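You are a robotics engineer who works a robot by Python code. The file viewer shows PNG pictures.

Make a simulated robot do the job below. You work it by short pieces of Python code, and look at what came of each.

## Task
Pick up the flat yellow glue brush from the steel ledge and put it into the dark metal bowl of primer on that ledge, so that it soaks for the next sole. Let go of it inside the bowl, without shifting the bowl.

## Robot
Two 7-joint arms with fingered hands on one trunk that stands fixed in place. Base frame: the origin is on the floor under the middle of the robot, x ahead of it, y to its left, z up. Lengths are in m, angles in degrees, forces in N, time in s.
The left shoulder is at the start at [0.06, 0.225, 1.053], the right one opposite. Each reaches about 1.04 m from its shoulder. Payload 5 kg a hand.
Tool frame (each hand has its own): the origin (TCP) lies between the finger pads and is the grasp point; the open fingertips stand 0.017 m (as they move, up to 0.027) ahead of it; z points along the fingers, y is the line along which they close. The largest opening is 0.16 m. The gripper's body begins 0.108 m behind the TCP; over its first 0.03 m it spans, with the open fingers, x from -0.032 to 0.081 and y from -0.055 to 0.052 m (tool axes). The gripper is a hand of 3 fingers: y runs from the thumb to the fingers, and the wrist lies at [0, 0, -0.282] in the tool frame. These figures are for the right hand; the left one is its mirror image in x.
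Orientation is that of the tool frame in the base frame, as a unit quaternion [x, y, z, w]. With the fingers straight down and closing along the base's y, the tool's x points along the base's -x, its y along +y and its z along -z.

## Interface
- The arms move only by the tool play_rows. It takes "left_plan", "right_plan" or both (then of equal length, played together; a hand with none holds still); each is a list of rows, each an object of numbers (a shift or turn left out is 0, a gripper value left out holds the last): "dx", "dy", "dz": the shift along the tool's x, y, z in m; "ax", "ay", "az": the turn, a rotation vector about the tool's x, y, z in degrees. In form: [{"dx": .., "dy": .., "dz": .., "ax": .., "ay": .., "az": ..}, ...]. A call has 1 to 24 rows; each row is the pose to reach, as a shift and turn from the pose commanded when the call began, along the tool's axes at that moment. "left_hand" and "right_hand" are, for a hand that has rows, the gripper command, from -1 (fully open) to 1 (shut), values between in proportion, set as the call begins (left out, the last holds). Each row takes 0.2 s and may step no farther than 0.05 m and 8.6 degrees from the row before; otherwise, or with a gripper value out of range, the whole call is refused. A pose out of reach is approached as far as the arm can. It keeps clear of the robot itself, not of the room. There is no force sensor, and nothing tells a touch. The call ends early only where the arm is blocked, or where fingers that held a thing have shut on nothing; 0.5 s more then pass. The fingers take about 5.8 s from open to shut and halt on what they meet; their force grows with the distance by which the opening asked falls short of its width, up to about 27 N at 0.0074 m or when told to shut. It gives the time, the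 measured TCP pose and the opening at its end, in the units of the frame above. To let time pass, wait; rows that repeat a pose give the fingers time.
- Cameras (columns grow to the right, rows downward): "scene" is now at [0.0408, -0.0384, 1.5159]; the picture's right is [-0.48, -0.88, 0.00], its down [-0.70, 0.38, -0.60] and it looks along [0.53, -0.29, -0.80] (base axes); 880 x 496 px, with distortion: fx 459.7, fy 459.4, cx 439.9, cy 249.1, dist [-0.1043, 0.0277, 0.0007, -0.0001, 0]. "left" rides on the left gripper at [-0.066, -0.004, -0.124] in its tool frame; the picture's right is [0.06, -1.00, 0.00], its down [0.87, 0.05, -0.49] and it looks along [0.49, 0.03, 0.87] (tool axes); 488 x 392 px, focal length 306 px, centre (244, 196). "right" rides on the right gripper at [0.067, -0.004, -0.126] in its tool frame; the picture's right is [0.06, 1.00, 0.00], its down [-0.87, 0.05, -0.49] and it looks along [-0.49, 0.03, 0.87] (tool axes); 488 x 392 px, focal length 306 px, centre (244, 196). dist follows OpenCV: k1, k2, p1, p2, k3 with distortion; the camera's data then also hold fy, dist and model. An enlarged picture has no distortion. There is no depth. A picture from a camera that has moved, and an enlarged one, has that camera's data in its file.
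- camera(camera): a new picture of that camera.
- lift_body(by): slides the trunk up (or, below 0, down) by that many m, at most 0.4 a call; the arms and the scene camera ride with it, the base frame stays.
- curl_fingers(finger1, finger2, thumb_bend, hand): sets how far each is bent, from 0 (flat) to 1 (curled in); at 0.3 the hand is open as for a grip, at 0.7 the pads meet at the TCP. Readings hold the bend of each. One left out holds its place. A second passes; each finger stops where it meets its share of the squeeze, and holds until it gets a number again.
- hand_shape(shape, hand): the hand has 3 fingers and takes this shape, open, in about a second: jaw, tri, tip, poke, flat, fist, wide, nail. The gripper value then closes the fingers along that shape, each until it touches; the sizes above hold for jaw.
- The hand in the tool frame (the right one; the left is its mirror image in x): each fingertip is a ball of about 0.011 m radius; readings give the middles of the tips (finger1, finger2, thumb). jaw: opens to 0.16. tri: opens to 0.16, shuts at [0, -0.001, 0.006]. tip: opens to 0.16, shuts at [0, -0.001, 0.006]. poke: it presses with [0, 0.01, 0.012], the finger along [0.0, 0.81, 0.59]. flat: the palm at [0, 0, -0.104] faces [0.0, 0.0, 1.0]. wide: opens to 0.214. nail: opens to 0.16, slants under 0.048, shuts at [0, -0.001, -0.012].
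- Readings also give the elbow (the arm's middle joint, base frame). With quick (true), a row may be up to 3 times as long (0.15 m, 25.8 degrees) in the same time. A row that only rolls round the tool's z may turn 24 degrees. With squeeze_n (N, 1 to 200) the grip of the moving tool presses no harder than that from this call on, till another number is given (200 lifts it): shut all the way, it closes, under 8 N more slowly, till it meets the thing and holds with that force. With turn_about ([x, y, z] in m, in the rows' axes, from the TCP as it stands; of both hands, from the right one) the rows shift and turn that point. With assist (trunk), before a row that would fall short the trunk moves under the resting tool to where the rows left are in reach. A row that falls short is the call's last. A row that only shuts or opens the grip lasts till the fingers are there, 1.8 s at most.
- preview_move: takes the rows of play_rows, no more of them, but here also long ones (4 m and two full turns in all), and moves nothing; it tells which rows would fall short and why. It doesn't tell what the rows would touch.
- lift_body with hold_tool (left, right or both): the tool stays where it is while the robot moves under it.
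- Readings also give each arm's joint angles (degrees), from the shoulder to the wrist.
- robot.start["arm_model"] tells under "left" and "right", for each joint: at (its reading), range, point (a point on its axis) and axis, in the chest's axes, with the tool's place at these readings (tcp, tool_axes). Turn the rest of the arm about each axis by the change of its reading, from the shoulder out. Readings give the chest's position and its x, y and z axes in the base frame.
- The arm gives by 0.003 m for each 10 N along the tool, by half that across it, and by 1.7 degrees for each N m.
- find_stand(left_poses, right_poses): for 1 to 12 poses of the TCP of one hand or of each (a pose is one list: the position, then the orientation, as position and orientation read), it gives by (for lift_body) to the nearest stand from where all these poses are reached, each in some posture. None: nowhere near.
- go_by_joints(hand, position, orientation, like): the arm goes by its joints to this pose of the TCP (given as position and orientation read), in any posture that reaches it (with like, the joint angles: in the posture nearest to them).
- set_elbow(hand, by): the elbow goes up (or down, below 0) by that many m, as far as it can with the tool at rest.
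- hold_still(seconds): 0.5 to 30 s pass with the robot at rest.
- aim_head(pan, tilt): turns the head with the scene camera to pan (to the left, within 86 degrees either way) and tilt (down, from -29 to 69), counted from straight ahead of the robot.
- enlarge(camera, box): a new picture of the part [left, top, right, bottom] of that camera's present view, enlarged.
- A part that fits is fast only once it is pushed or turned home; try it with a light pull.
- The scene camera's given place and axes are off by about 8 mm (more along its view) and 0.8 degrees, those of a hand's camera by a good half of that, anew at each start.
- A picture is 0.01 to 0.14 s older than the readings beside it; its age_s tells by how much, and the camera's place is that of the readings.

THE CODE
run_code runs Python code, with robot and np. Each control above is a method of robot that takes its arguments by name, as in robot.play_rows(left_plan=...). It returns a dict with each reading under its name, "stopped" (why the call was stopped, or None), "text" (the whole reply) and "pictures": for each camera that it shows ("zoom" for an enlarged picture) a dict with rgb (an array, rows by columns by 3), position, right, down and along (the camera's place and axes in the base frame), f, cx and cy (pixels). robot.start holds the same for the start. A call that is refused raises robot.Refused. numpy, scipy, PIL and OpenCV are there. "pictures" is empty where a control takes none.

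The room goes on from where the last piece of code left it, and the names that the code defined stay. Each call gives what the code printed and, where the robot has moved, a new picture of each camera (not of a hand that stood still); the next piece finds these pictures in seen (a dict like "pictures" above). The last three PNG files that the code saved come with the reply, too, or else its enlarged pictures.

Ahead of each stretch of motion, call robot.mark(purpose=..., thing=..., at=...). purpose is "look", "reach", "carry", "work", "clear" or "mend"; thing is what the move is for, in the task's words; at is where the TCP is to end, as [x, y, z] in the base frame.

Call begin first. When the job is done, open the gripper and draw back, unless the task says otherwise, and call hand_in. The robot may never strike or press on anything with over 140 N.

Request:
begin()

```text
The code runs in /workdir/runs/start0.
clock: 0.0
left_position: [0.5307, 0.0372, 1.1233]
left_orientation: [0.001, 1.0, 0.001, 0.0]
left_width: 0.1599
left_shape: jaw
left_bend: [0.3, 0.3, 0.3]
left_fingertips: [[-0.0153, 0.0908, 0.0056], [0.0154, 0.0913, 0.0057], [-0.0003, -0.0922, 0.0051]]
left_joint angles: [-34.7, 25.8, -3.5, 83.2, -45.8, 98.6, 94.9]
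left_elbow: [0.2356, 0.2341, 1.4163]
right_position: [0.6081, -0.4075, 1.0746]
right_orientation: [0.0, 1.0, 0.0, 0.0]
right_width: 0.1599
right_shape: jaw
right_bend: [0.3, 0.3, 0.3]
right_fingertips: [[0.0154, 0.0898, 0.0074], [-0.015, 0.0898, 0.0067], [-0.0003, -0.0919, 0.0045]]
right_joint angles: [1.7, 23.8, -8.1, 73.3, -46.0, 96.3, -125.7]
right_elbow: [0.2577, -0.3557, 1.3798]
trunk travel left (down, up): [-0.441, 0.149]
chest position: [-0.0003, 0.0002, 1.0526]
chest axes: [[1.0, -0.0002, -0.0001], [0.0002, 1.0, 0.0001], [0.0001, -0.0001, 1.0]]
head pan, tilt: [-28.5, 53.1]
at 0 s; pictures: scene, right, left
```

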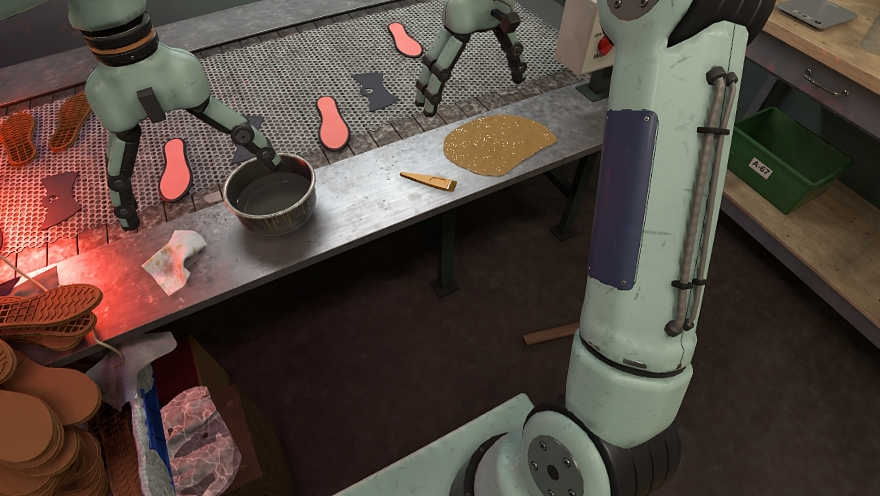

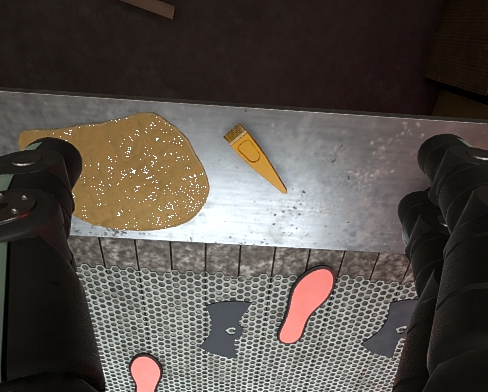

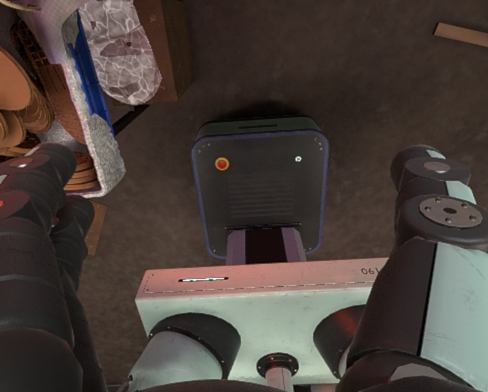

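```python
import numpy as np, cv2
from PIL import Image
S=robot.start
for k,v in S['pictures'].items():
    print(k,{a:(b if a!='rgb' else b.shape) for a,b in v.items()})
z1=robot.enlarge(camera='scene',box=[380,145,480,215])['pictures']['zoom']
z2=robot.enlarge(camera='scene',box=[200,135,340,250])['pictures']['zoom']
z3=robot.enlarge(camera='right',box=[200,110,310,205])['pictures']['zoom']
for z in (z1,z2,z3): print({a:(b if a!='rgb' else b.shape) for a,b in z.items()})
print(S['arm_model'])
```

```text
scene {'position': array([ 0.0408, -0.0384,  1.5159]), 'right': array([-0.4766, -0.8791,  0.    ]), 'down': array([-0.7027,  0.381 , -0.6009]), 'along': array([ 0.5283, -0.2864, -0.7993]), 'f': 459.7, 'cx': 439.9, 'cy': 249.1, 'fy': 459.4, 'dist': array([-1.043e-01,  2.770e-02,  7.000e-04, -1.000e-04,  0.000e+00]), 'model': 'radial', 'age_s': 0.045, 'rgb': (496, 880, 3)}
right {'position': array([ 0.5411, -0.4131,  1.2013]), 'right': array([-6.080e-02,  9.982e-01,  2.000e-04]), 'down': array([0.8688, 0.0528, 0.4923]), 'along': array([ 0.4914,  0.0301, -0.8705]), 'f': 305.6, 'cx': 244.0, 'cy': 196.0, 'age_s': 0.037, 'rgb': (392, 488, 3)}
left {'position': array([0.5958, 0.0323, 1.2471]), 'right': array([-6.29e-02, -9.98e-01, -1.00e-04]), 'down': array([-0.8689,  0.0547,  0.492 ]), 'along': array([-0.491 ,  0.031 , -0.8706]), 'f': 305.6, 'cx': 244.0, 'cy': 196.0, 'age_s': 0.049, 'rgb': (392, 488, 3)}
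{'position': array([ 0.0408, -0.0384,  1.5159]), 'right': array([-0.4766, -0.8791,  0.    ]), 'down': array([-0.7027,  0.381 , -0.6009]), 'along': array([ 0.5283, -0.2864, -0.7993]), 'f': 3228.8, 'cx': 510.0, 'cy': 736.9, 'age_s': 0.045, 'rgb': (497, 880, 3)}
{'position': array([ 0.0408, -0.0384,  1.5159]), 'right': array([-0.4766, -0.8791,  0.    ]), 'down': array([-0.7027,  0.381 , -0.6009]), 'along': array([ 0.5283, -0.2864, -0.7993]), 'f': 1918.5, 'cx': 1167.6, 'cy': 493.5, 'age_s': 0.045, 'rgb': (497, 880, 3)}
{'position': array([ 0.5411, -0.4131,  1.2013]), 'right': array([-6.080e-02,  9.982e-01,  2.000e-04]), 'down': array([0.8688, 0.0528, 0.4923]), 'along': array([ 0.4914,  0.0301, -0.8705]), 'f': 1261.2, 'cx': 198.6, 'cy': 354.9, 'age_s': 0.037, 'rgb': (392, 488, 3)}
{'left': {'at': [-34.67, 25.82, -3.49, 83.21, -45.81, 98.56, 94.9], 'range': [[-129.0, 129.0], [-84.0, 118.0], [-147.0, 147.0], [2.0, 147.0], [-164.0, 164.0], [-164.0, 164.0], [-172.0, 172.0]], 'point': [[0.0599, 0.1663, -0.1604], [0.0599, 0.2249, 0.0001], [0.1031, 0.2341, 0.1122], [0.2338, 0.2328, 0.3641], [0.3358, 0.1741, 0.3856], [0.5305, 0.0373, 0.3523], [0.5305, 0.0373, 0.2823]], 'axis': [[-0.0001, 0.343, 0.9394], [0.5689, 0.7726, -0.282], [-0.3581, -0.0761, -0.9306], [0.5228, 0.8095, -0.2673], [-0.8106, 0.5691, 0.1384], [0.0741, 0.8629, 0.5], [-0.0002, 0.0002, 1.0]], 'slides': [False, False, False, False, False, False, False], 'tcp': [0.5306, 0.0373, 0.0706], 'tool_axes': [[-1.0, 0.0003, -0.0002], [0.0003, 1.0, -0.0002], [0.0002, -0.0002, -1.0]]}, 'right': {'at': [1.73, 23.82, -8.06, 73.26, -45.95, 96.26, -125.72], 'range': [[-129.0, 129.0], [-84.0, 118.0], [-147.0, 147.0], [2.0, 147.0], [-164.0, 164.0], [-164.0, 164.0], [-172.0, 172.0]], 'point': [[0.0599, -0.1662, -0.1603], [0.0599, -0.2247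, 0.0001], [0.1086, -0.2639, 0.1032], [0.2571, -0.3561, 0.3268], [0.3728, -0.3807, 0.3445], [0.6081, -0.4079, 0.304], [0.6081, -0.4079, 0.234]], 'axis': [[0.0001, 0.3428, -0.9394], [0.0301, 0.939, 0.3427], [0.4037, -0.3251, 0.8552], [0.158, 0.9455, 0.2848], [0.9793, -0.1129, -0.1683], [0.5059, 0.7029, -0.5001], [0.0001, 0.0001, -1.0]], 'slides': [False, False, False, False, False, False, False], 'tcp': [0.6081, -0.4078, 0.0223], 'tool_axes': [[-1.0, 0.0004, -0.0001], [0.0004, 1.0, 0.0001], [0.0001, 0.0001, -1.0]]}}
at 0 s; pictures: 002_zoom.png, 003_zoom.png, 004_zoom.png
```

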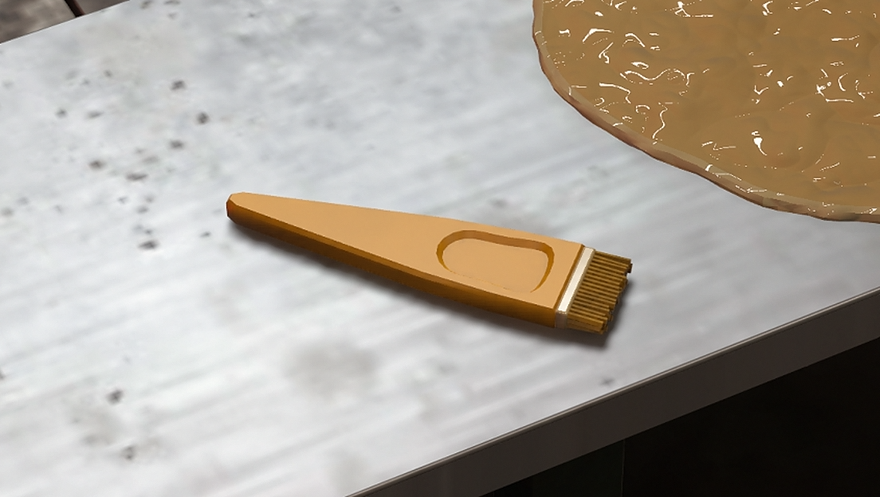

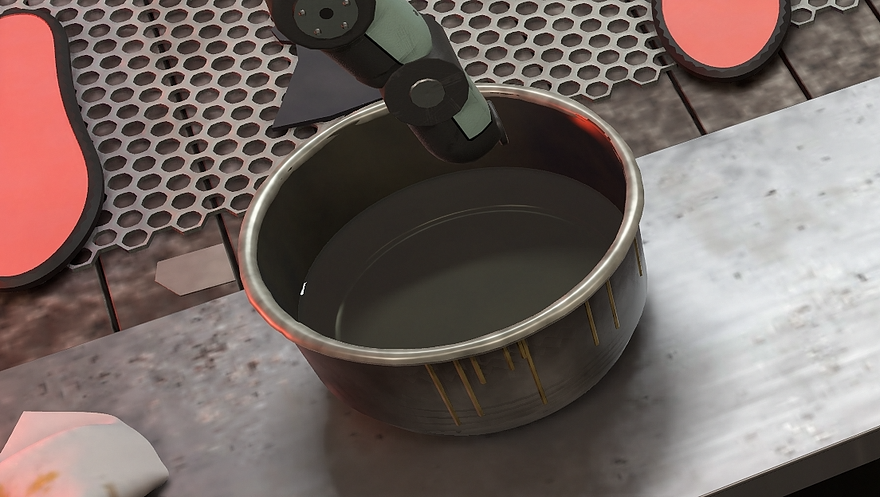

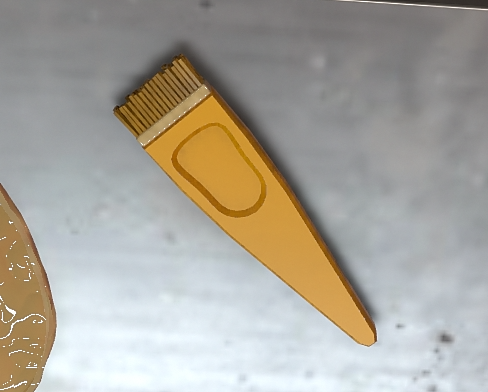

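```python
def ray(c,u,v):
    if 'dist' in c and c.get('dist') is not None:
        K=np.array([[c['f'],0,c['cx']],[0,c.get('fy',c['f']),c['cy']],[0,0,1.]])
        x,y=cv2.undistortPoints(np.array([[[u,v]]],float),K,np.array(c['dist'])).ravel()
    else:
        x,y=(u-c['cx'])/c['f'],(v-c['cy'])/c['f']
    d=np.array(c['along'])+x*np.array(c['right'])+y*np.array(c['down'])
    return np.array(c['position']),d/np.linalg.norm(d)
def tri(*rs):
    A=np.zeros((3,3));b=np.zeros(3)
    for p,d in rs:
        M=np.eye(3)-np.outer(d,d);A+=M;b+=M@p
    x=np.linalg.solve(A,b)
    return x,[float(np.linalg.norm(np.cross(x-p,d))) for p,d in rs]
def onz(c,u,v,z):
    p,d=ray(c,u,v);return p+d*(z-p[2])/d[2]
def proj(c,P):
    q=np.array(P)-c['position'];x,y,w=q@c['right'],q@c['down'],q@c['along']
    x/=w;y/=w
    if 'dist' in c:
        k=c['dist'];r=x*x+y*y;s=1+k[0]*r+k[1]*r*r;x*=s;y*=s
    return np.array([c['cx']+c['f']*x,c['cy']+c.get('fy',c['f'])*y])
np.set_printoptions(precision=4,suppress=True)
for n,a,b in [('tip',(230,197),(370,344)),('c1',(583,245),(144,149)),('c2',(556,309),(211,95)),('b1',(632,260),(115,108)),('b2',(604,322),(180,58))]:
    print(n,*tri(ray(z1,*a),ray(z3,*b)))
sc=S['pictures']['scene'];rc=S['pictures']['right']
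for n,a,b in [('sole heel',(325,97),(288,343)),('sole toe',(337,151),(322,267))]:
    print(n,*tri(ray(sc,*a),ray(rc,*b)))
```

```text
tip [ 0.7764 -0.3314  0.7681] [0.00025697977252757534, 0.00025697977252783555]
c1 [ 0.7014 -0.4233  0.7677] [0.00039707859294484577, 0.0003970785929448139]
c2 [ 0.6793 -0.4007  0.769 ] [0.0006591989730627595, 0.0006591989730627573]
b1 [ 0.6868 -0.4339  0.7684] [3.0146763379001297e-05, 3.0146763378957502e-05]
b2 [ 0.6673 -0.412   0.7681] [0.0002857950783548706, 0.00028579507835488756]
sole heel [ 1.1524 -0.2778  0.7696] [0.0013244177459928663, 0.0013244177459929899]
sole toe [ 0.9496 -0.234   0.7444] [0.0008258874433357705, 0.000825887443335576]
at 0 s; pictures: none, as the robot has not moved
```

```python
from scipy.optimize import least_squares
rim=[(239,255),(247,215),(275,170),(320,131),(375,103),(500,85),(560,97),(610,126),(638,165),(644,200),(635,240),(605,283),(560,316),(500,345),(440,361),(380,365),(320,353),(270,324),(247,290)]
def fitc(c,pts,z):
    P=np.array([onz(c,u,v,z)[:2] for u,v in pts])
    r=least_squares(lambda x:np.linalg.norm(P-x[:2],axis=1)-x[2],[*P.mean(0),0.08])
    return r.x,np.std(r.fun)
for z in (0.80,0.82,0.83,0.84,0.86): print(z,*fitc(z2,rim,z))
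base=[(330,392),(360,414),(400,429),(450,436),(500,431),(550,413),(590,388),(620,357),(640,322)]
for z in (0.758,0.77): print('base',z,*fitc(z2,base,z))
liq=[(299,300),(312,262),(345,222),(400,189),(450,173),(500,167),(550,173),(590,188),(620,213)]
for z in (0.78,0.79,0.80): print('liq',z,*fitc(z2,liq,z))
# ledge edges
for p in [(200,304),(400,230),(600,150),(100,249),(350,157),(570,86)]: print(p,onz(sc,*p,0.758))
for p in [(0,91),(240,106),(480,122),(80,237),(240,244),(400,253)]: print(p,onz(rc,*p,0.758))
for p in [(208,185),(195,150),(160,115),(200,210)]: print('glue',p,onz(rc,*p,0.758))
```

```text
0.8 [ 0.8549 -0.0482  0.1032] 0.0008973070613616556
0.82 [ 0.8321 -0.0479  0.1003] 0.0008722391171973499
0.83 [ 0.8208 -0.0478  0.0988] 0.0008597051451151906
0.84 [ 0.8094 -0.0477  0.0974] 0.0008471711730330587
0.86 [ 0.7867 -0.0474  0.0945] 0.000822103228868727
base 0.758 [ 0.8233 -0.0474  0.0862] 0.0006854860631134187
base 0.77 [ 0.8109 -0.0472  0.0848] 0.0006746326091519452
liq 0.78 [ 0.8233 -0.0463  0.0866] 0.0004931371297243509
liq 0.79 [ 0.8126 -0.0462  0.0855] 0.0004864359865021289
liq 0.8 [ 0.802  -0.0461  0.0843] 0.0004797348432799371
(200, 304) [0.6468 0.1637 0.758 ]
(400, 230) [ 0.6271 -0.2595  0.758 ]
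(600, 150) [ 0.6243 -0.8128  0.758 ]
(100, 249) [0.8955 0.3409 0.758 ]
(350, 157) [ 0.8956 -0.251   0.758 ]
(570, 86) [ 0.8827 -0.9241  0.758 ]
(0, 91) [ 0.644  -0.7478  0.758 ]
(240, 106) [ 0.6443 -0.4125  0.758 ]
(480, 122) [ 0.646 -0.06   0.758]
(80, 237) [ 0.8941 -0.6878  0.758 ]
(240, 244) [ 0.8925 -0.3989  0.758 ]
(400, 253) [ 0.8955 -0.1002  0.758 ]
glue (208, 185) [ 0.7743 -0.4577  0.758 ]
glue (195, 150) [ 0.7149 -0.4778  0.758 ]
glue (160, 115) [ 0.6641 -0.5275  0.758 ]
glue (200, 210) [ 0.8234 -0.4712  0.758 ]
at 0 s; pictures: none, as the robot has not moved
```

```python
from scipy.spatial.transform import Rotation as Rot, Slerp
R0=Rot.from_quat([0,1,0,0])
def ori(yaw,tilt=0):
    # tilt>0: tool +x (bristle side) goes down
    return Rot.from_euler('z',yaw,degrees=True)*R0*Rot.from_euler('y',-tilt,degrees=True)
def rows_from(p0,r0,poses):
    out=[]
    for p,r in poses:
        d=r0.inv().apply(np.array(p)-p0);a=(r0.inv()*r).as_rotvec(degrees=True)
        out.append(dict(zip(['dx','dy','dz','ax','ay','az'],map(float,[*d,*a]))))
    return out
p0=np.array(S['right_position']);r0=Rot.from_quat(S['right_orientation'])
print(ori(43,25).as_matrix())
g=np.array([0.717,-0.386,0.775])
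poses=[(g+[0,0,0.09],ori(42.7)),(g,ori(42.7)),(g+[0,0,0.1],ori(42.7)),([0.815,-0.055,0.91],ori(42.7,25)),([0.815,-0.055,0.80],ori(42.7,25))]
print(robot.preview_move(right_plan=rows_from(p0,r0,poses))['text'])
print(robot.find_stand(right_poses=[[*map(float,p),*map(float,r.as_quat())] for p,r in poses])['text'])
# brush outline in its own axes
a=np.array([0.6770,-0.4230]);u=np.array([0.7764,-0.3314])-a;u/=np.linalg.norm(u);n=np.array([-u[1],u[0]])
for px in [(144,149),(180,189),(220,227),(280,278),(358,343),(211,95),(245,137),(275,182),(320,255),(373,335)]:
    P=onz(z3,*px,0.768)[:2]-a;print(px,round(P@u,4),round(P@n,4))
```

```text
[[-0.6628 -0.682   0.3091]
 [-0.6181  0.7314  0.2882]
 [-0.4226  0.     -0.9063]]
every row is in reach
right fingertips at the last pose, as now bent (base frame): [[0.746, 0.003, 0.788], [0.766, 0.022, 0.801], [0.879, -0.122, 0.796]]
by: 0.0
(144, 149) 0.0181 -0.0167
(180, 189) 0.0382 -0.0164
(220, 227) 0.0593 -0.0145
(280, 278) 0.0903 -0.01
(358, 343) 0.1322 -0.0035
(211, 95) 0.0178 0.0147
(245, 137) 0.0376 0.0144
(275, 182) 0.0581 0.0123
(320, 255) 0.0922 0.0076
(373, 335) 0.133 0.0032
at 0 s; pictures: scene
```

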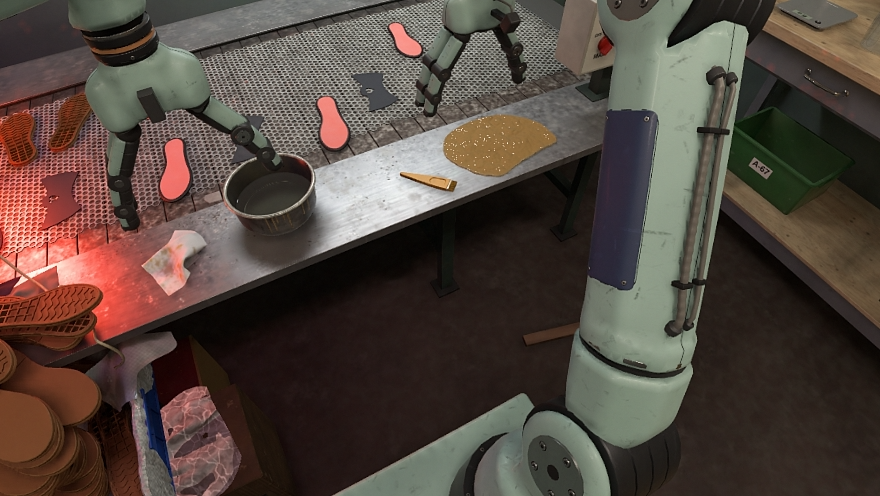

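```python
def ease(n):
    t=np.arange(1,n+1)/n;return t*t*(3-2*t)
def line(p0,r0,p1,r1,n):
    sl=Slerp([0,1],Rot.concatenate([r0,r1]))
    return [(p0+(np.array(p1)-p0)*s,sl(s)) for s in ease(n)]
cmd=[p0,r0]
def play(poses,**kw):
    r=robot.play_rows(right_plan=rows_from(cmd[0],cmd[1],poses),**kw)
    cmd[0],cmd[1]=np.array(poses[-1][0]),poses[-1][1]
    print('cmd',cmd[0],cmd[1].as_quat(),'stopped',r['stopped'])
    for k in r:
        if k.startswith('right_') or k=='clock': print(k,r[k])
    return r
h=np.array([0.718,-0.3865,0.85])
robot.mark(purpose='reach',thing='flat yellow glue brush',at=[0.718,-0.3865,0.77])
r=robot.hand_shape(shape='nail',hand='right');print(r['text'])
r=play(line(cmd[0],cmd[1],h,ori(42.7),18),right_hand=0.47)
```

```text
clock: 0.9
left_position: [0.5307, 0.0373, 1.1233]
left_orientation: [0.001, 1.0, 0.001, 0.0]
left_width: 0.1599
left_shape: jaw
left_bend: [0.3, 0.3, 0.3]
left_fingertips: [[-0.0153, 0.0908, 0.0056], [0.0154, 0.0913, 0.0057], [-0.0003, -0.0922, 0.0051]]
left_joint angles: [-34.7, 25.8, -3.5, 83.2, -45.8, 98.6, 94.9]
left_elbow: [0.2356, 0.2341, 1.4163]
right_position: [0.6082, -0.4074, 1.0745]
right_orientation: [0.0, 1.0, 0.0, 0.0]
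right_width: 0.1599
right_shape: nail
right_bend: [0.3, 0.3, 0.3]
right_fingertips: [[0.0154, 0.0898, 0.0074], [-0.015, 0.0898, 0.0067], [-0.0003, -0.0919, 0.0045]]
right_joint angles: [1.7, 23.8, -8.1, 73.3, -46.0, 96.3, -125.7]
right_elbow: [0.2577, -0.3557, 1.3798]
trunk travel left (down, up): [-0.441, 0.149]
chest position: [-0.0003, 0.0002, 1.0526]
chest axes: [[1.0, 0.0001, -0.0001], [-0.0001, 1.0, 0.0001], [0.0001, -0.0001, 1.0]]
head pan, tilt: [-28.5, 53.1]
cmd [ 0.718  -0.3865  0.85  ] [-0.3641  0.9314  0.      0.    ] stopped None
clock 5.0
right_position [0.7191, -0.3881, 0.85]
right_orientation [-0.361, 0.932, -0.001, -0.003]
right_width 0.0403
right_shape nail
right_bend [0.64, 0.64, 0.5]
right_fingertips [[0.0146, 0.0314, -0.0115], [-0.0149, 0.031, -0.012], [-0.0002, -0.0332, -0.0131]]
right_joint angles [11.0, 49.5, 0.6, 63.4, -44.1, 77.0, -155.5]
right_elbow [0.3863, -0.3617, 1.2502]
at 5 s; pictures: scene, right
```

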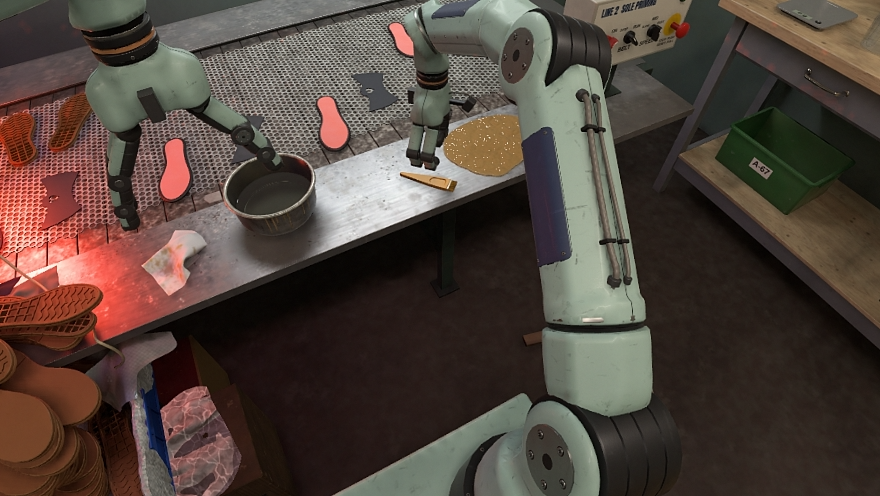

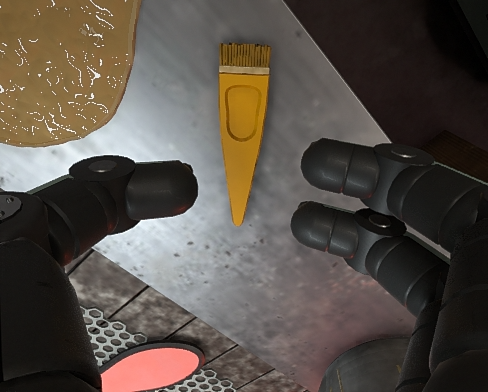

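```python
rc2=seen['right'];sc2=seen['scene']
z4=robot.enlarge(camera='right',box=[125,35,365,235])['pictures']['zoom']
z5=robot.enlarge(camera='scene',box=[385,130,485,200])['pictures']['zoom']
z6=robot.enlarge(camera='right',box=[195,35,295,115])['pictures']['zoom']
Image.fromarray(z4['rgb']).resize((976,784),Image.LANCZOS).save('a.png')
Image.fromarray(z5['rgb']).save('b.png')
Image.fromarray(np.hstack([cv2.resize(z6['rgb'],None,fx=2,fy=2,interpolation=cv2.INTER_CUBIC),cv2.resize(z3['rgb'],None,fx=2,fy=2,interpolation=cv2.INTER_CUBIC)])).save('c.png')
for z in (z4,z5,z6): print({a:(b if a!='rgb' else b.shape) for a,b in z.items()})
print(robot.camera(camera='right')['text'])
```

```text
{'position': array([ 0.6726, -0.4345,  0.9761]), 'right': array([-0.7185,  0.6955,  0.0028]), 'down': array([0.6082, 0.6262, 0.4878]), 'along': array([ 0.3375,  0.3522, -0.8729]), 'f': 599.1, 'cx': 242.0, 'cy': 315.6, 'age_s': 0.045, 'rgb': (392, 488, 3)}
{'position': array([ 0.0409, -0.0385,  1.5159]), 'right': array([-0.4764, -0.8792, -0.0001]), 'down': array([-0.7028,  0.3809, -0.6009]), 'along': array([ 0.5283, -0.2862, -0.7993]), 'f': 3216.6, 'cx': 474.5, 'cy': 841.3, 'age_s': 0.053, 'rgb': (497, 880, 3)}
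{'position': array([ 0.6726, -0.4345,  0.9761]), 'right': array([-0.7185,  0.6955,  0.0028]), 'down': array([0.6082, 0.6262, 0.4878]), 'along': array([ 0.3375,  0.3522, -0.8729]), 'f': 1491.5, 'cx': 239.1, 'cy': 786.5, 'age_s': 0.045, 'rgb': (392, 488, 3)}
taken
at 5 s; pictures: a.png, b.png, c.png
```

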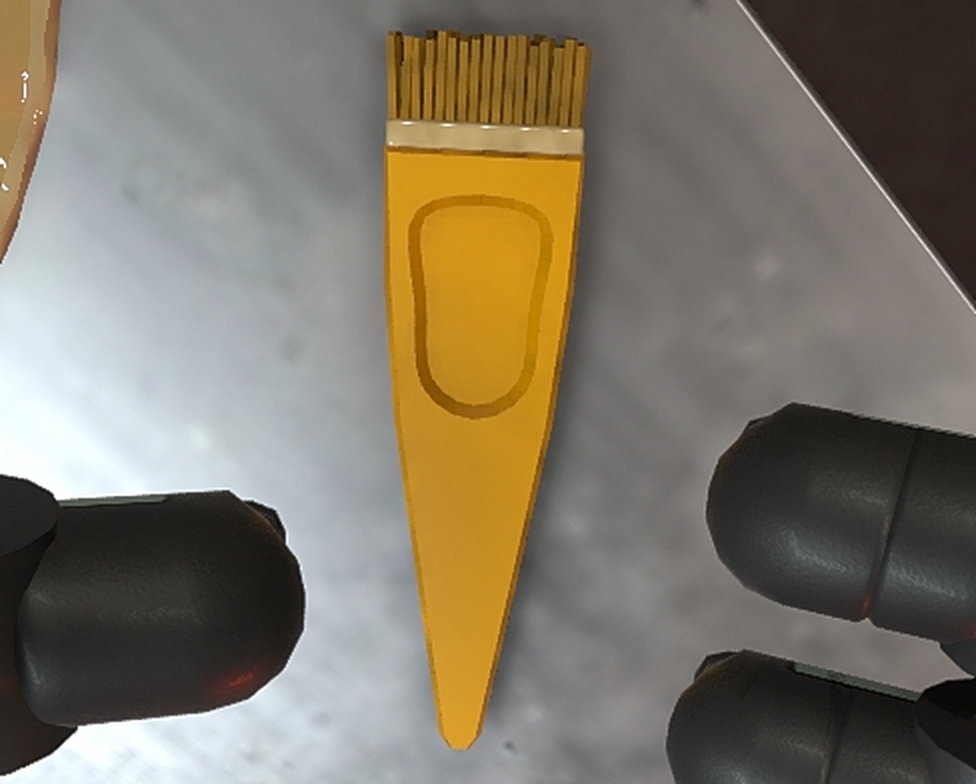

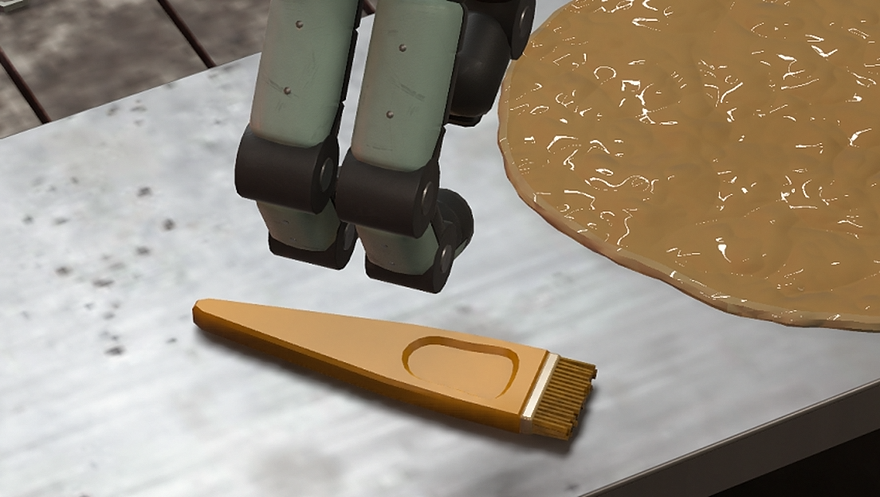

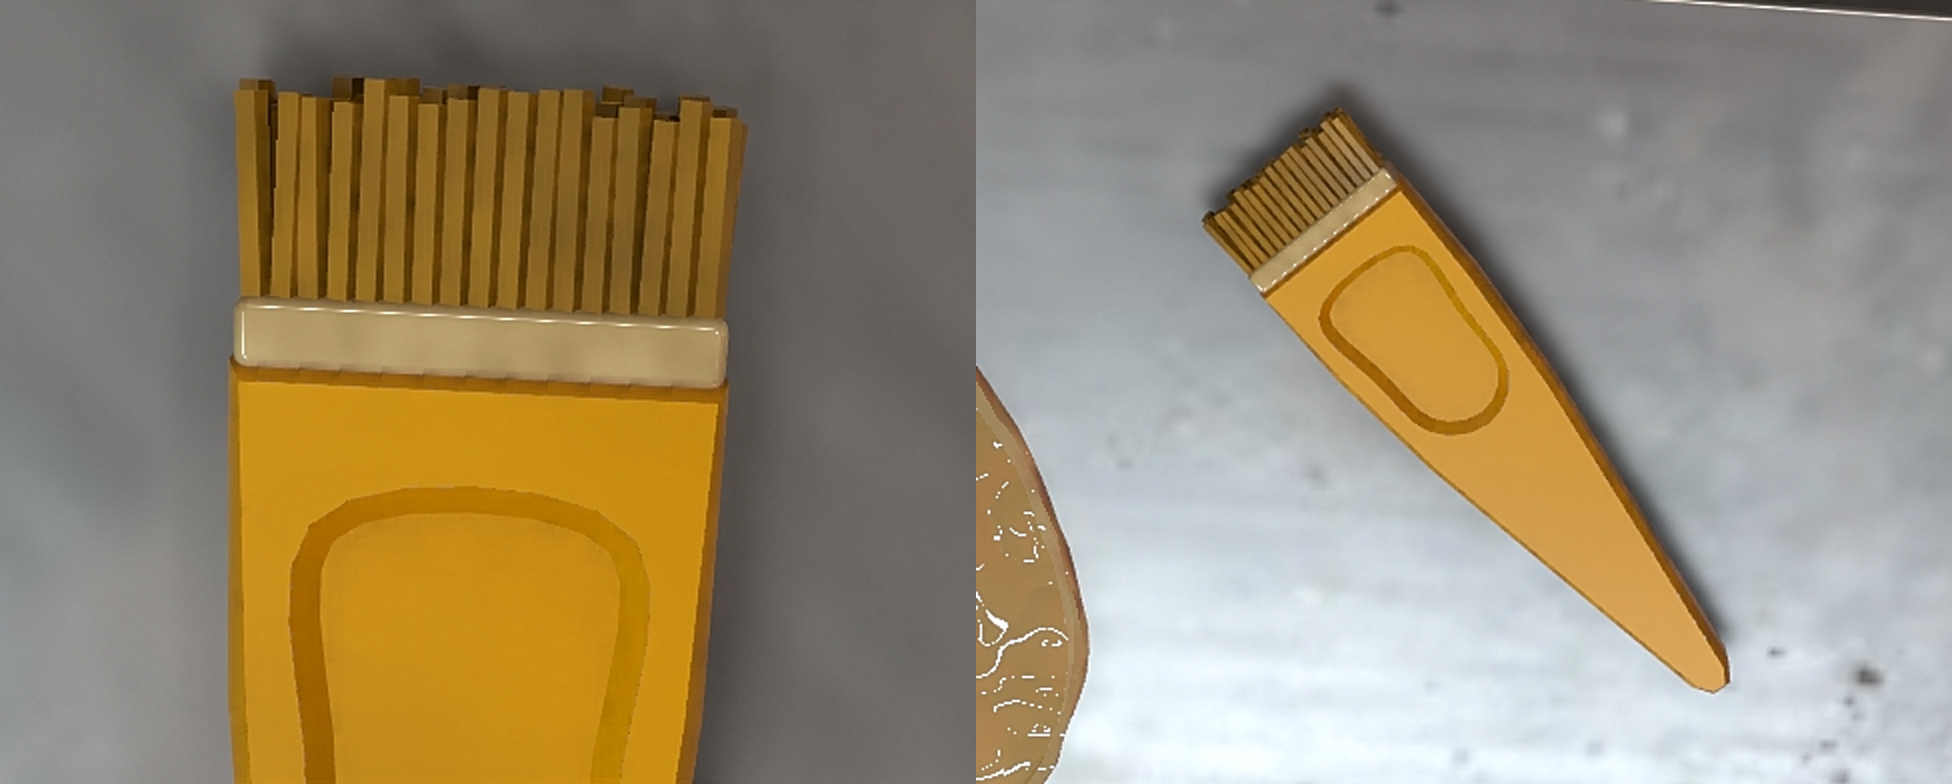

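```python
Rt1=Rot.from_quat(S['right_orientation']);Rt2=Rot.from_quat(r['right_orientation']);pt2=np.array(r['right_position'])
def adj(c,e,Rt):
    dR=Rot.from_rotvec(Rt.apply(e[3:6]))
    o=dict(c);o['position']=c['position']+Rt.apply(e[:3])
    for k in('right','down','along'):o[k]=dR.apply(c[k])
    return o
obs={'tip':[(z4,2,(229.5,373.5)),(z3,1,(371,344)),(z1,0,(231,197))],
'c1':[(z6,2,(119,190.5)),(z3,1,(146,148)),(z1,0,(580,244))],
'c2':[(z6,2,(359.5,201.5)),(z3,1,(211.5,95.5)),(z1,0,(553,308))],
's1':[(z4,2,(349,1.5)),(z3,1,(205.5,5)),(z1,0,(607,381))],
's2':[(z4,2,(255,373)),(z3,1,(400,326)),(z1,0,(152,230))]}
for k,o in obs.items(): print(k,*tri(*[ray(c,*p) for c,_,p in o[:2]]),*tri(*[ray(c,*p) for c,_,p in o]))
for t in r['right_fingertips']:
    P=pt2+Rt2.apply(t);print(t,proj(z4,P)*2,proj(rc2,P),proj(z5,P), 'rad',0.011/((P-z4['position'])@z4['along'])*z4['f']*2)
def rect(c,z,x0=0.62,x1=0.92,y0=-0.55,y1=-0.2,s=0.0005):
    X,Y=np.meshgrid(np.arange(x0,x1,s),np.arange(y0,y1,s),indexing='ij')
    q=np.stack([X,Y,np.full_like(X,z)],-1)-c['position']
    w=q@c['along'];x=q@c['right']/w;y=q@c['down']/w
    return cv2.remap(c['rgb'],(c['cx']+c['f']*x).astype('f'),(c['cy']+c['f']*y).astype('f'),cv2.INTER_CUBIC)
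Image.fromarray(np.hstack([rect(c,0.759) for c in (rc,rc2,z1)])).save('a.png')
```

```text
tip [ 0.7819 -0.3289  0.7575] [0.0004140708570480231, 0.00041407085704797144] [ 0.7775 -0.332   0.7661] [0.0011536368212883565, 0.0014853115051224324, 0.0005155333258499814]
c1 [ 0.7039 -0.4238  0.7595] [0.0014051197699251907, 0.0014051197699250682] [ 0.7025 -0.4238  0.7662] [0.0016990466686064853, 0.0015544572120408655, 0.0006426325439618611]
c2 [ 0.6813 -0.4009  0.7633] [0.0011563280150318604, 0.0011563280150318383] [ 0.6807 -0.4012  0.7671] [0.0012998801691491237, 0.0012941082837680544, 0.0003342574634447026]
s1 [ 0.6514 -0.4047  0.7557] [0.0008996298870324501, 0.0008996298870324888] [ 0.6514 -0.4049  0.7586] [0.0010406352978153855, 0.0010468239356473806, 0.0003476681294458201]
s2 [ 0.7779 -0.3165  0.7483] [0.00041502958656639254, 0.0004150295865662808] [ 0.783  -0.3127  0.7473] [0.005120876299539205, 0.004726011598535939, 0.00975289791854484]
[0.0146, 0.0314, -0.0115] [776.8588 540.7704] [318.6934 172.936 ] [433.4209 208.0777] rad 104.64939887056724
[-0.0149, 0.031, -0.012] [728.2295 770.9667] [306.2906 231.6474] [341.3788 184.4416] rad 94.13216684412241
[-0.0002, -0.0332, -0.0131] [164.3166 637.596 ] [162.465  197.6313] [458.3776  59.9806] rad 101.59963869978318
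at 5 s; pictures: none, as the robot has not moved
```

```python
z7=robot.enlarge(camera='right',box=[140,110,380,290])['pictures']['zoom']
im=cv2.resize(z7['rgb'],None,fx=3,fy=3,interpolation=cv2.INTER_CUBIC)
im=(255*(im/255.)**0.6).astype('uint8')
Image.fromarray(im).save('d.png')
Image.fromarray(np.hstack([rect(c,0.756) for c in (rc,rc2,z1)])).save('e.png')
for t in r['right_fingertips']:
    P=pt2+Rt2.apply(t);print(t,proj(z7,P)*3,0.011/((P-z7['position'])@z7['along'])*z7['f']*3)
```

```text
[0.0146, 0.0314, -0.0115] [1090.2129  422.9839] 162.84326839774047
[-0.0149, 0.031, -0.012] [1014.5417  781.1888] 146.4775705899401
[-0.0002, -0.0332, -0.0131] [137.0457 573.6528] 158.09758500729907
at 5 s; pictures: d.png
```

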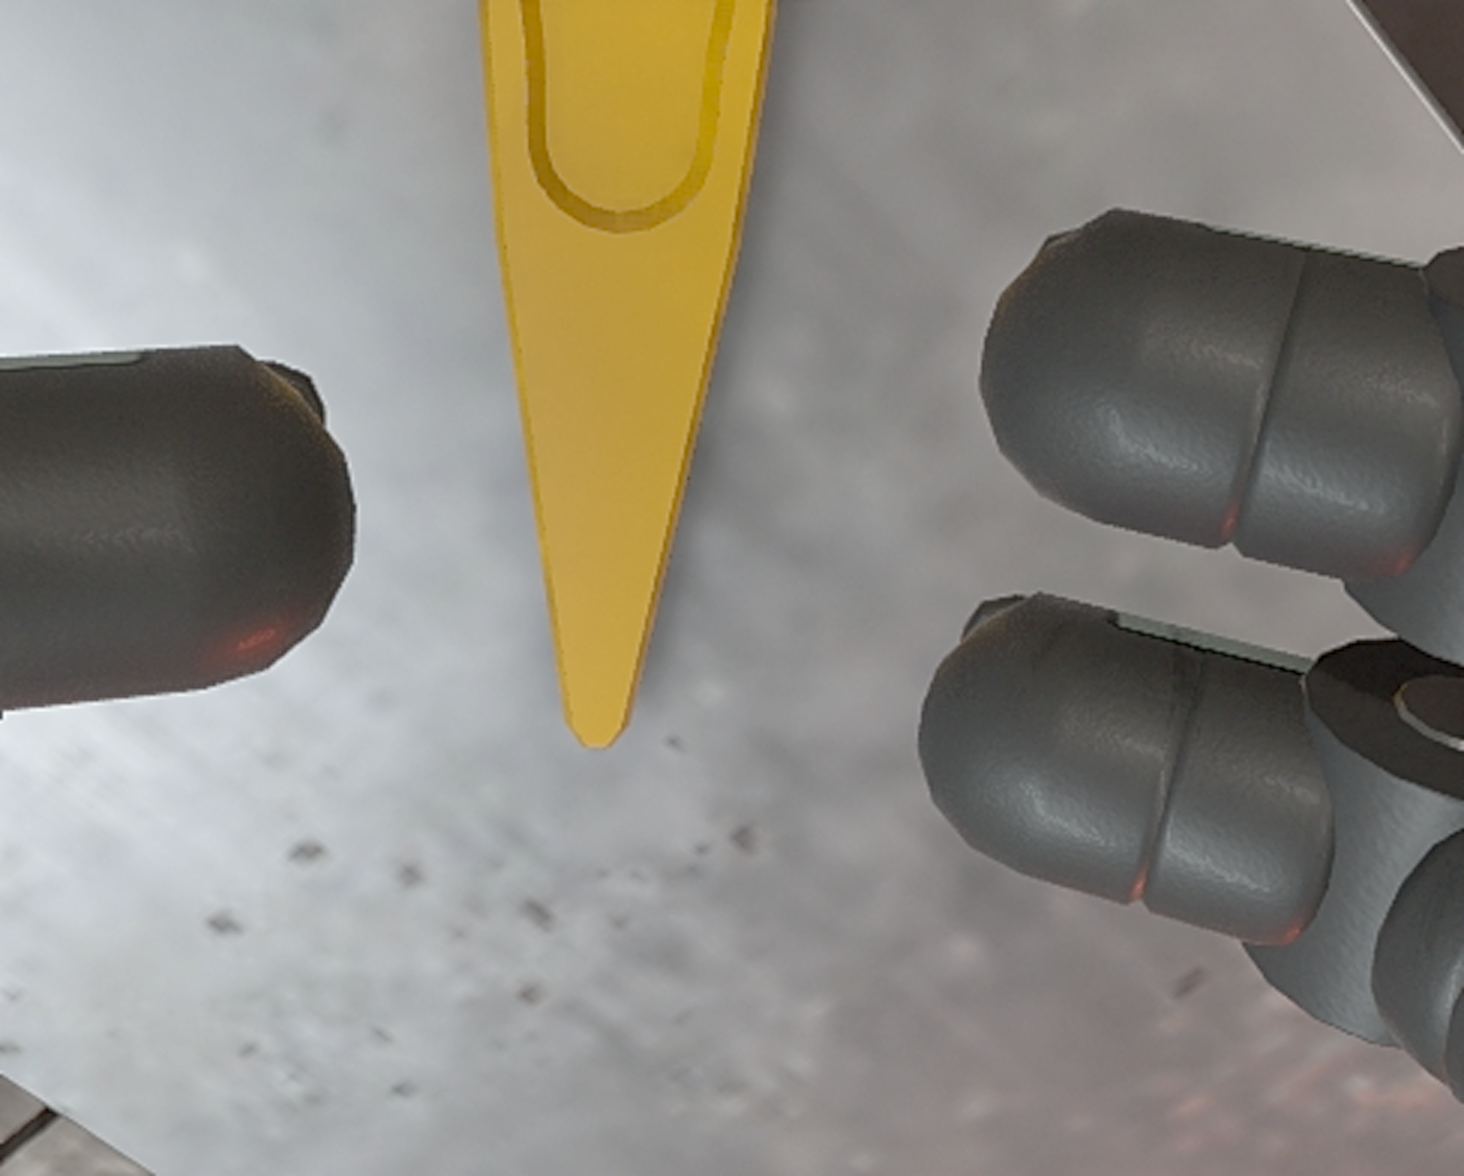

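View /workdir/runs/start0/e.png

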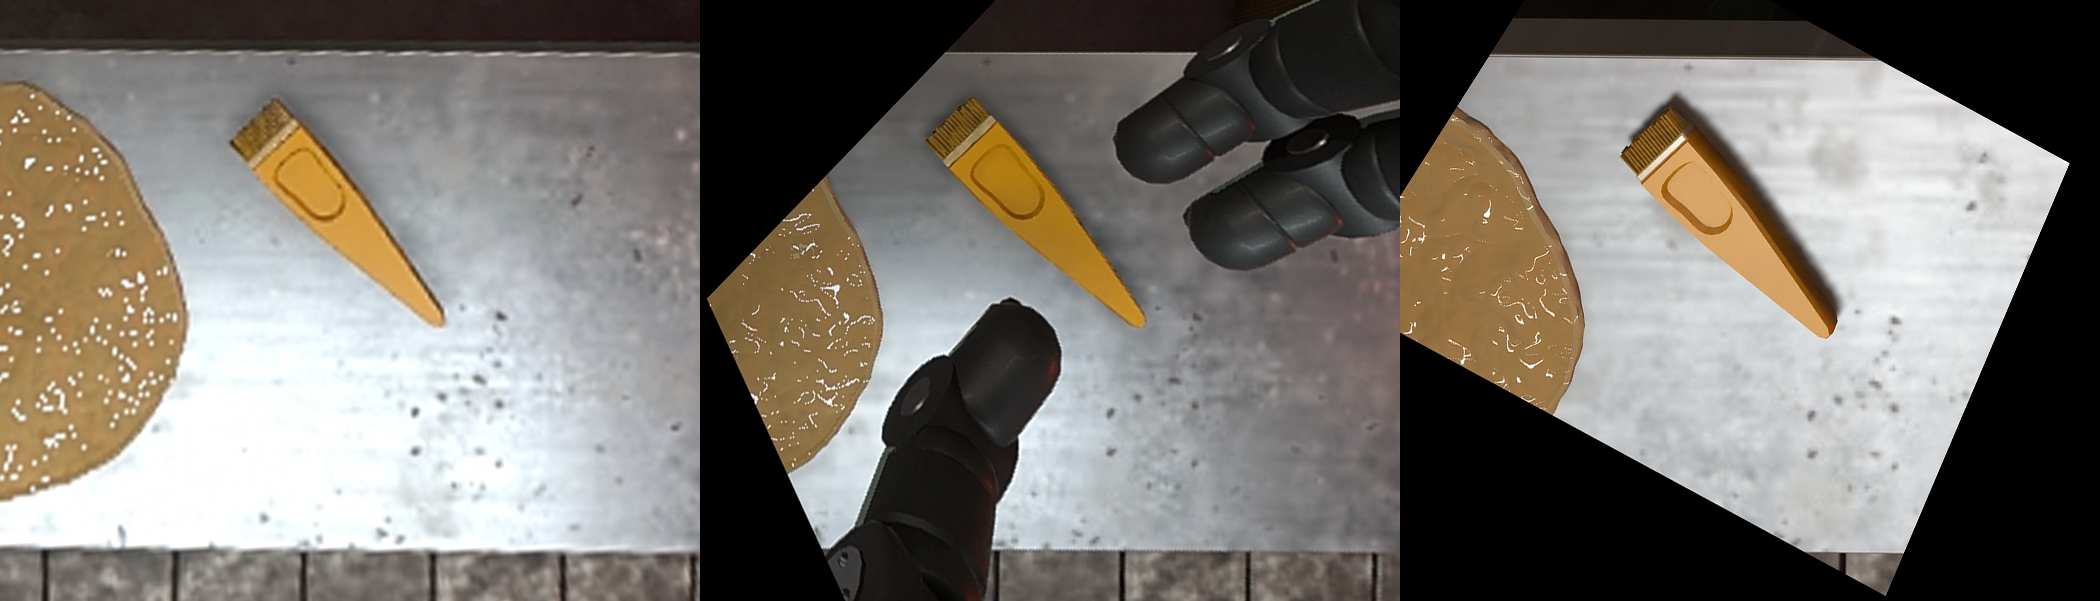

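```python
def unrect(c,col,row): return proj(c,[0.62+row*0.0005,-0.55+col*0.0005,0.756])
sp={'A':[(291,61),(291,61),(288,67)],'B':[(501,316),(498,317),(495,321)],'C':[(415,412),(410,412),(409,415)],'D':[(416,452),(412,451),(412,454)],'E':[(498,404),(496,405),(493,408)],'F':[(479,380),(477,381),(475,384)],'G':[(637,256),(634,256),None],'I':[(574,203),None,(571,205)]}
ob={k:obs[k] for k in('tip','c1','c2')}
for k,v in sp.items():
    ob[k]=[(c,i,unrect(c,*p)) for c,i,p in zip((rc,rc2,z1),(1,2,0),v) if p]
keys=list(ob)
ft=[(1143,375),(1065,738),(190,520)];ftP=[pt2+Rt2.apply(t) for t in r['right_fingertips']]
I=Rot.identity()
def res(x,wf=1):
    eh,es,e1,e2=x[:6],x[6:12],x[12:18],x[18:24];zl,zb=x[24:26];P=x[26:].reshape(-1,2);o=[]
    for k,xy in zip(keys,P):
        Q=[*xy,zb if k in('tip','c1','c2') else zl]
        for c,i,p in ob[k]:
            cc=adj(c,es,I) if i==0 else adj(c,eh+(e1 if i==1 else e2),Rt1 if i==1 else Rt2)
            o+=list((proj(cc,Q)-p)/c['f']/(0.0008,0.0015,0.002)[i])
    for Q,p in zip(ftP,ft): o+=list(wf*(proj(adj(z7,eh,Rt2),Q)-np.array(p)/3)/z7['f']/0.005)
    o+=list(eh[:3]/0.003)+list(eh[3:]/0.005)+list(es[:3]/0.006)+list(es[3:]/0.009)
    for e in(e1,e2):o+=list(e[:3]/0.0004)+list(e[3:]/0.0015)
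    return np.array(o)
x0=np.r_[np.zeros(24),0.756,0.766,np.ravel([onz(ob[k][0][0],*ob[k][0][2],0.76)[:2] for k in keys])]
for wf in(0,1):
    f=least_squares(res,x0,args=(wf,),x_scale=0.001);x=f.x;sd=np.sqrt(np.diag(np.linalg.inv(f.jac.T@f.jac)))
    print('cost',f.cost,'eh',x[:6],'es',x[6:12],'z',x[24:26],sd[24:26]);print(x[26:32].reshape(-1,2),sd[26:32])
eh,es=x[:6],x[6:12];zl,zb=x[24:26]
tip,c1,c2=x[26:32].reshape(-1,2);m=(c1+c2)/2;u=(tip-m)/np.linalg.norm(tip-m)
print(m,np.linalg.norm(tip-m),np.linalg.norm(c1-c2),np.degrees(np.arctan2(u[1],u[0])),m+u*0.035)
z2a=adj(z2,es,I)
for z in (0.82,0.825,0.83): print(z,*fitc(z2a,rim,z))
print('base',*fitc(z2a,base,zl))
for z in (0.775,0.78): print('liq',z,*fitc(z2a,liq,z))
```

```text
cost 7.675470272277055 eh [-0.0016 -0.0002  0.0001  0.0017 -0.0003  0.0004] es [-0.0004  0.      0.0005  0.002  -0.0009 -0.0013] z [0.7574 0.7653] [0.0035 0.0035]
[[ 0.7793 -0.3321]
 [ 0.7041 -0.4244]
 [ 0.6824 -0.4015]] [0.002  0.0018 0.0018 0.0018 0.0017 0.0017]
cost 10.043927298261924 eh [-0.0029 -0.0036 -0.0014 -0.0019 -0.0021 -0.0012] es [-0.0006 -0.0002  0.0022  0.0012 -0.0023 -0.0001] z [0.7585 0.7662] [0.002  0.0021]
[[ 0.7824 -0.3327]
 [ 0.7071 -0.4254]
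 [ 0.6853 -0.4024]] [0.0011 0.0011 0.0009 0.0009 0.0008 0.0009]
[ 0.6962 -0.4139] 0.1184418443479436 0.031637299023166025 43.29691595152301 [ 0.7217 -0.3899]
0.82 [ 0.8377 -0.0474  0.101 ] 0.0009342759928281948
0.825 [ 0.832  -0.0473  0.1003] 0.0009275841399228517
0.83 [ 0.8263 -0.0473  0.0995] 0.0009208922870175732
base [ 0.8278 -0.0468  0.0865] 0.0007073625569003868
liq 0.775 [ 0.8342 -0.0457  0.0877] 0.0005195221019990767
liq 0.78 [ 0.8288 -0.0456  0.0871] 0.0005160263190352948
at 5 s; pictures: none, as the robot has not moved
```

```python
g=np.array([0.7208,-0.3885,0.7585])
robot.mark(purpose='reach',thing='flat yellow glue brush',at=list(map(float,g)))
r=play(line(cmd[0],cmd[1],g,ori(43.3),9))
z8=robot.enlarge(camera='scene',box=[390,145,480,205])['pictures']['zoom']
```

```text
cmd [ 0.7208 -0.3885  0.7585] [-0.3689  0.9295  0.      0.    ] stopped None
clock 7.0
right_position [0.7189, -0.3882, 0.7593]
right_orientation [-0.368, 0.93, 0.001, -0.001]
right_width 0.0403
right_shape nail
right_bend [0.64, 0.64, 0.5]
right_fingertips [[0.0146, 0.0314, -0.0115], [-0.0149, 0.031, -0.012], [-0.0002, -0.0332, -0.0131]]
right_joint angles [14.1, 56.3, 1.2, 64.1, -42.9, 67.3, -152.1]
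right_elbow [0.4054, -0.3707, 1.2015]
at 7 s; pictures: scene, right, 017_zoom.png
```

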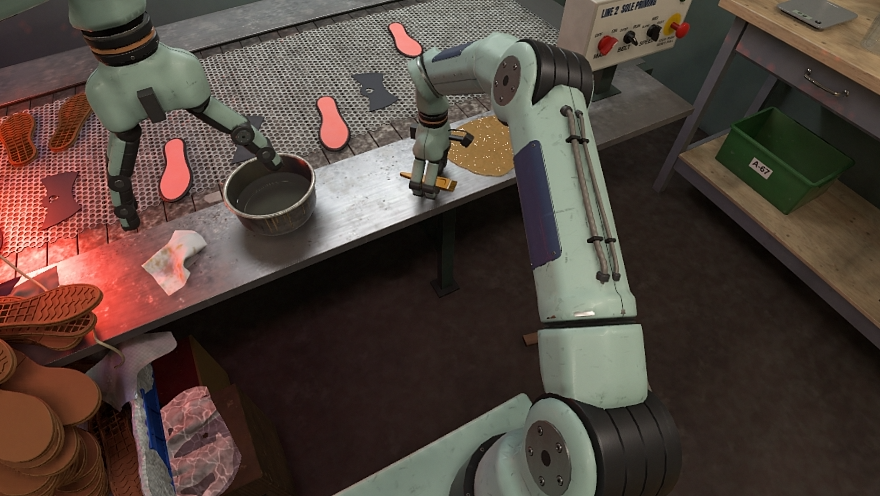

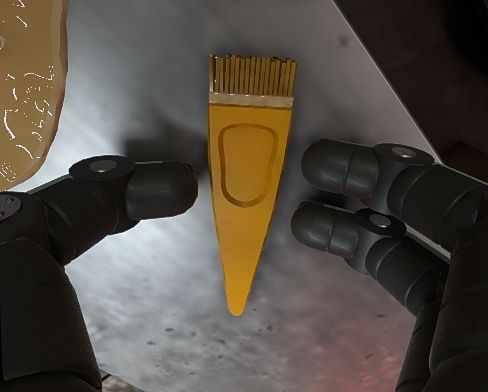

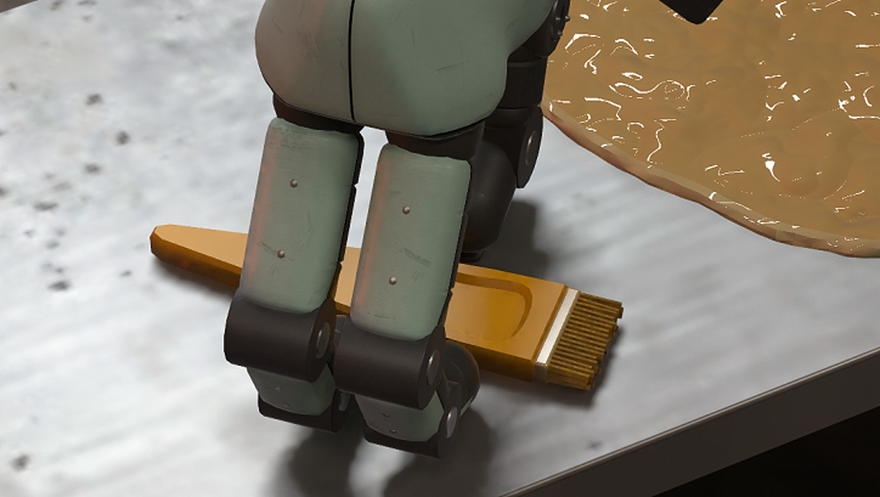

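```python
rc3=seen['right'];Rt3=Rot.from_quat(r['right_orientation']);pt3=np.array(r['right_position'])
z9=robot.enlarge(camera='right',box=[180,25,370,175])['pictures']['zoom']
z10=robot.enlarge(camera='right',box=[140,250,320,392])['pictures']['zoom']
im=np.hstack([cv2.resize(z['rgb'],None,fx=2,fy=2,interpolation=cv2.INTER_CUBIC) for z in(z9,z10)])
Image.fromarray((255*(im/255.)**0.7).astype('uint8')).save('f.png')
for k,xy in zip(keys,x[26:].reshape(-1,2)):
    Q=[*xy,zb if k in('tip','c1','c2') else zl]
    print(k,proj(adj(z9,eh,Rt3),Q)*2,proj(adj(z10,eh,Rt3),Q)*2+[976,0])
```

```text
tip [ 312.6851 1481.3997] [1522.9901  350.5134]
c1 [186.5426 404.2946] [1389.8414 -786.4156]
c2 [603.3736 426.5219] [1829.8238 -762.9538]
A [886.6372  81.7209] [ 2128.8203 -1126.9055]
B [ 485.2211 1552.0462] [1705.1089  425.0837]
C [ -32.4434 1560.1325] [1158.6927  433.6192]
D [-125.5609 1633.1733] [1060.4033  510.7168]
E [ 229.6964 1698.1082] [1435.3921  579.2583]
F [ 243.4751 1626.3138] [1449.936   503.4763]
G [ 989.6728 1691.3503] [2237.5786  572.125 ]
I [1044.4045 1481.9089] [2295.3501  351.051 ]
at 7 s; pictures: f.png
```

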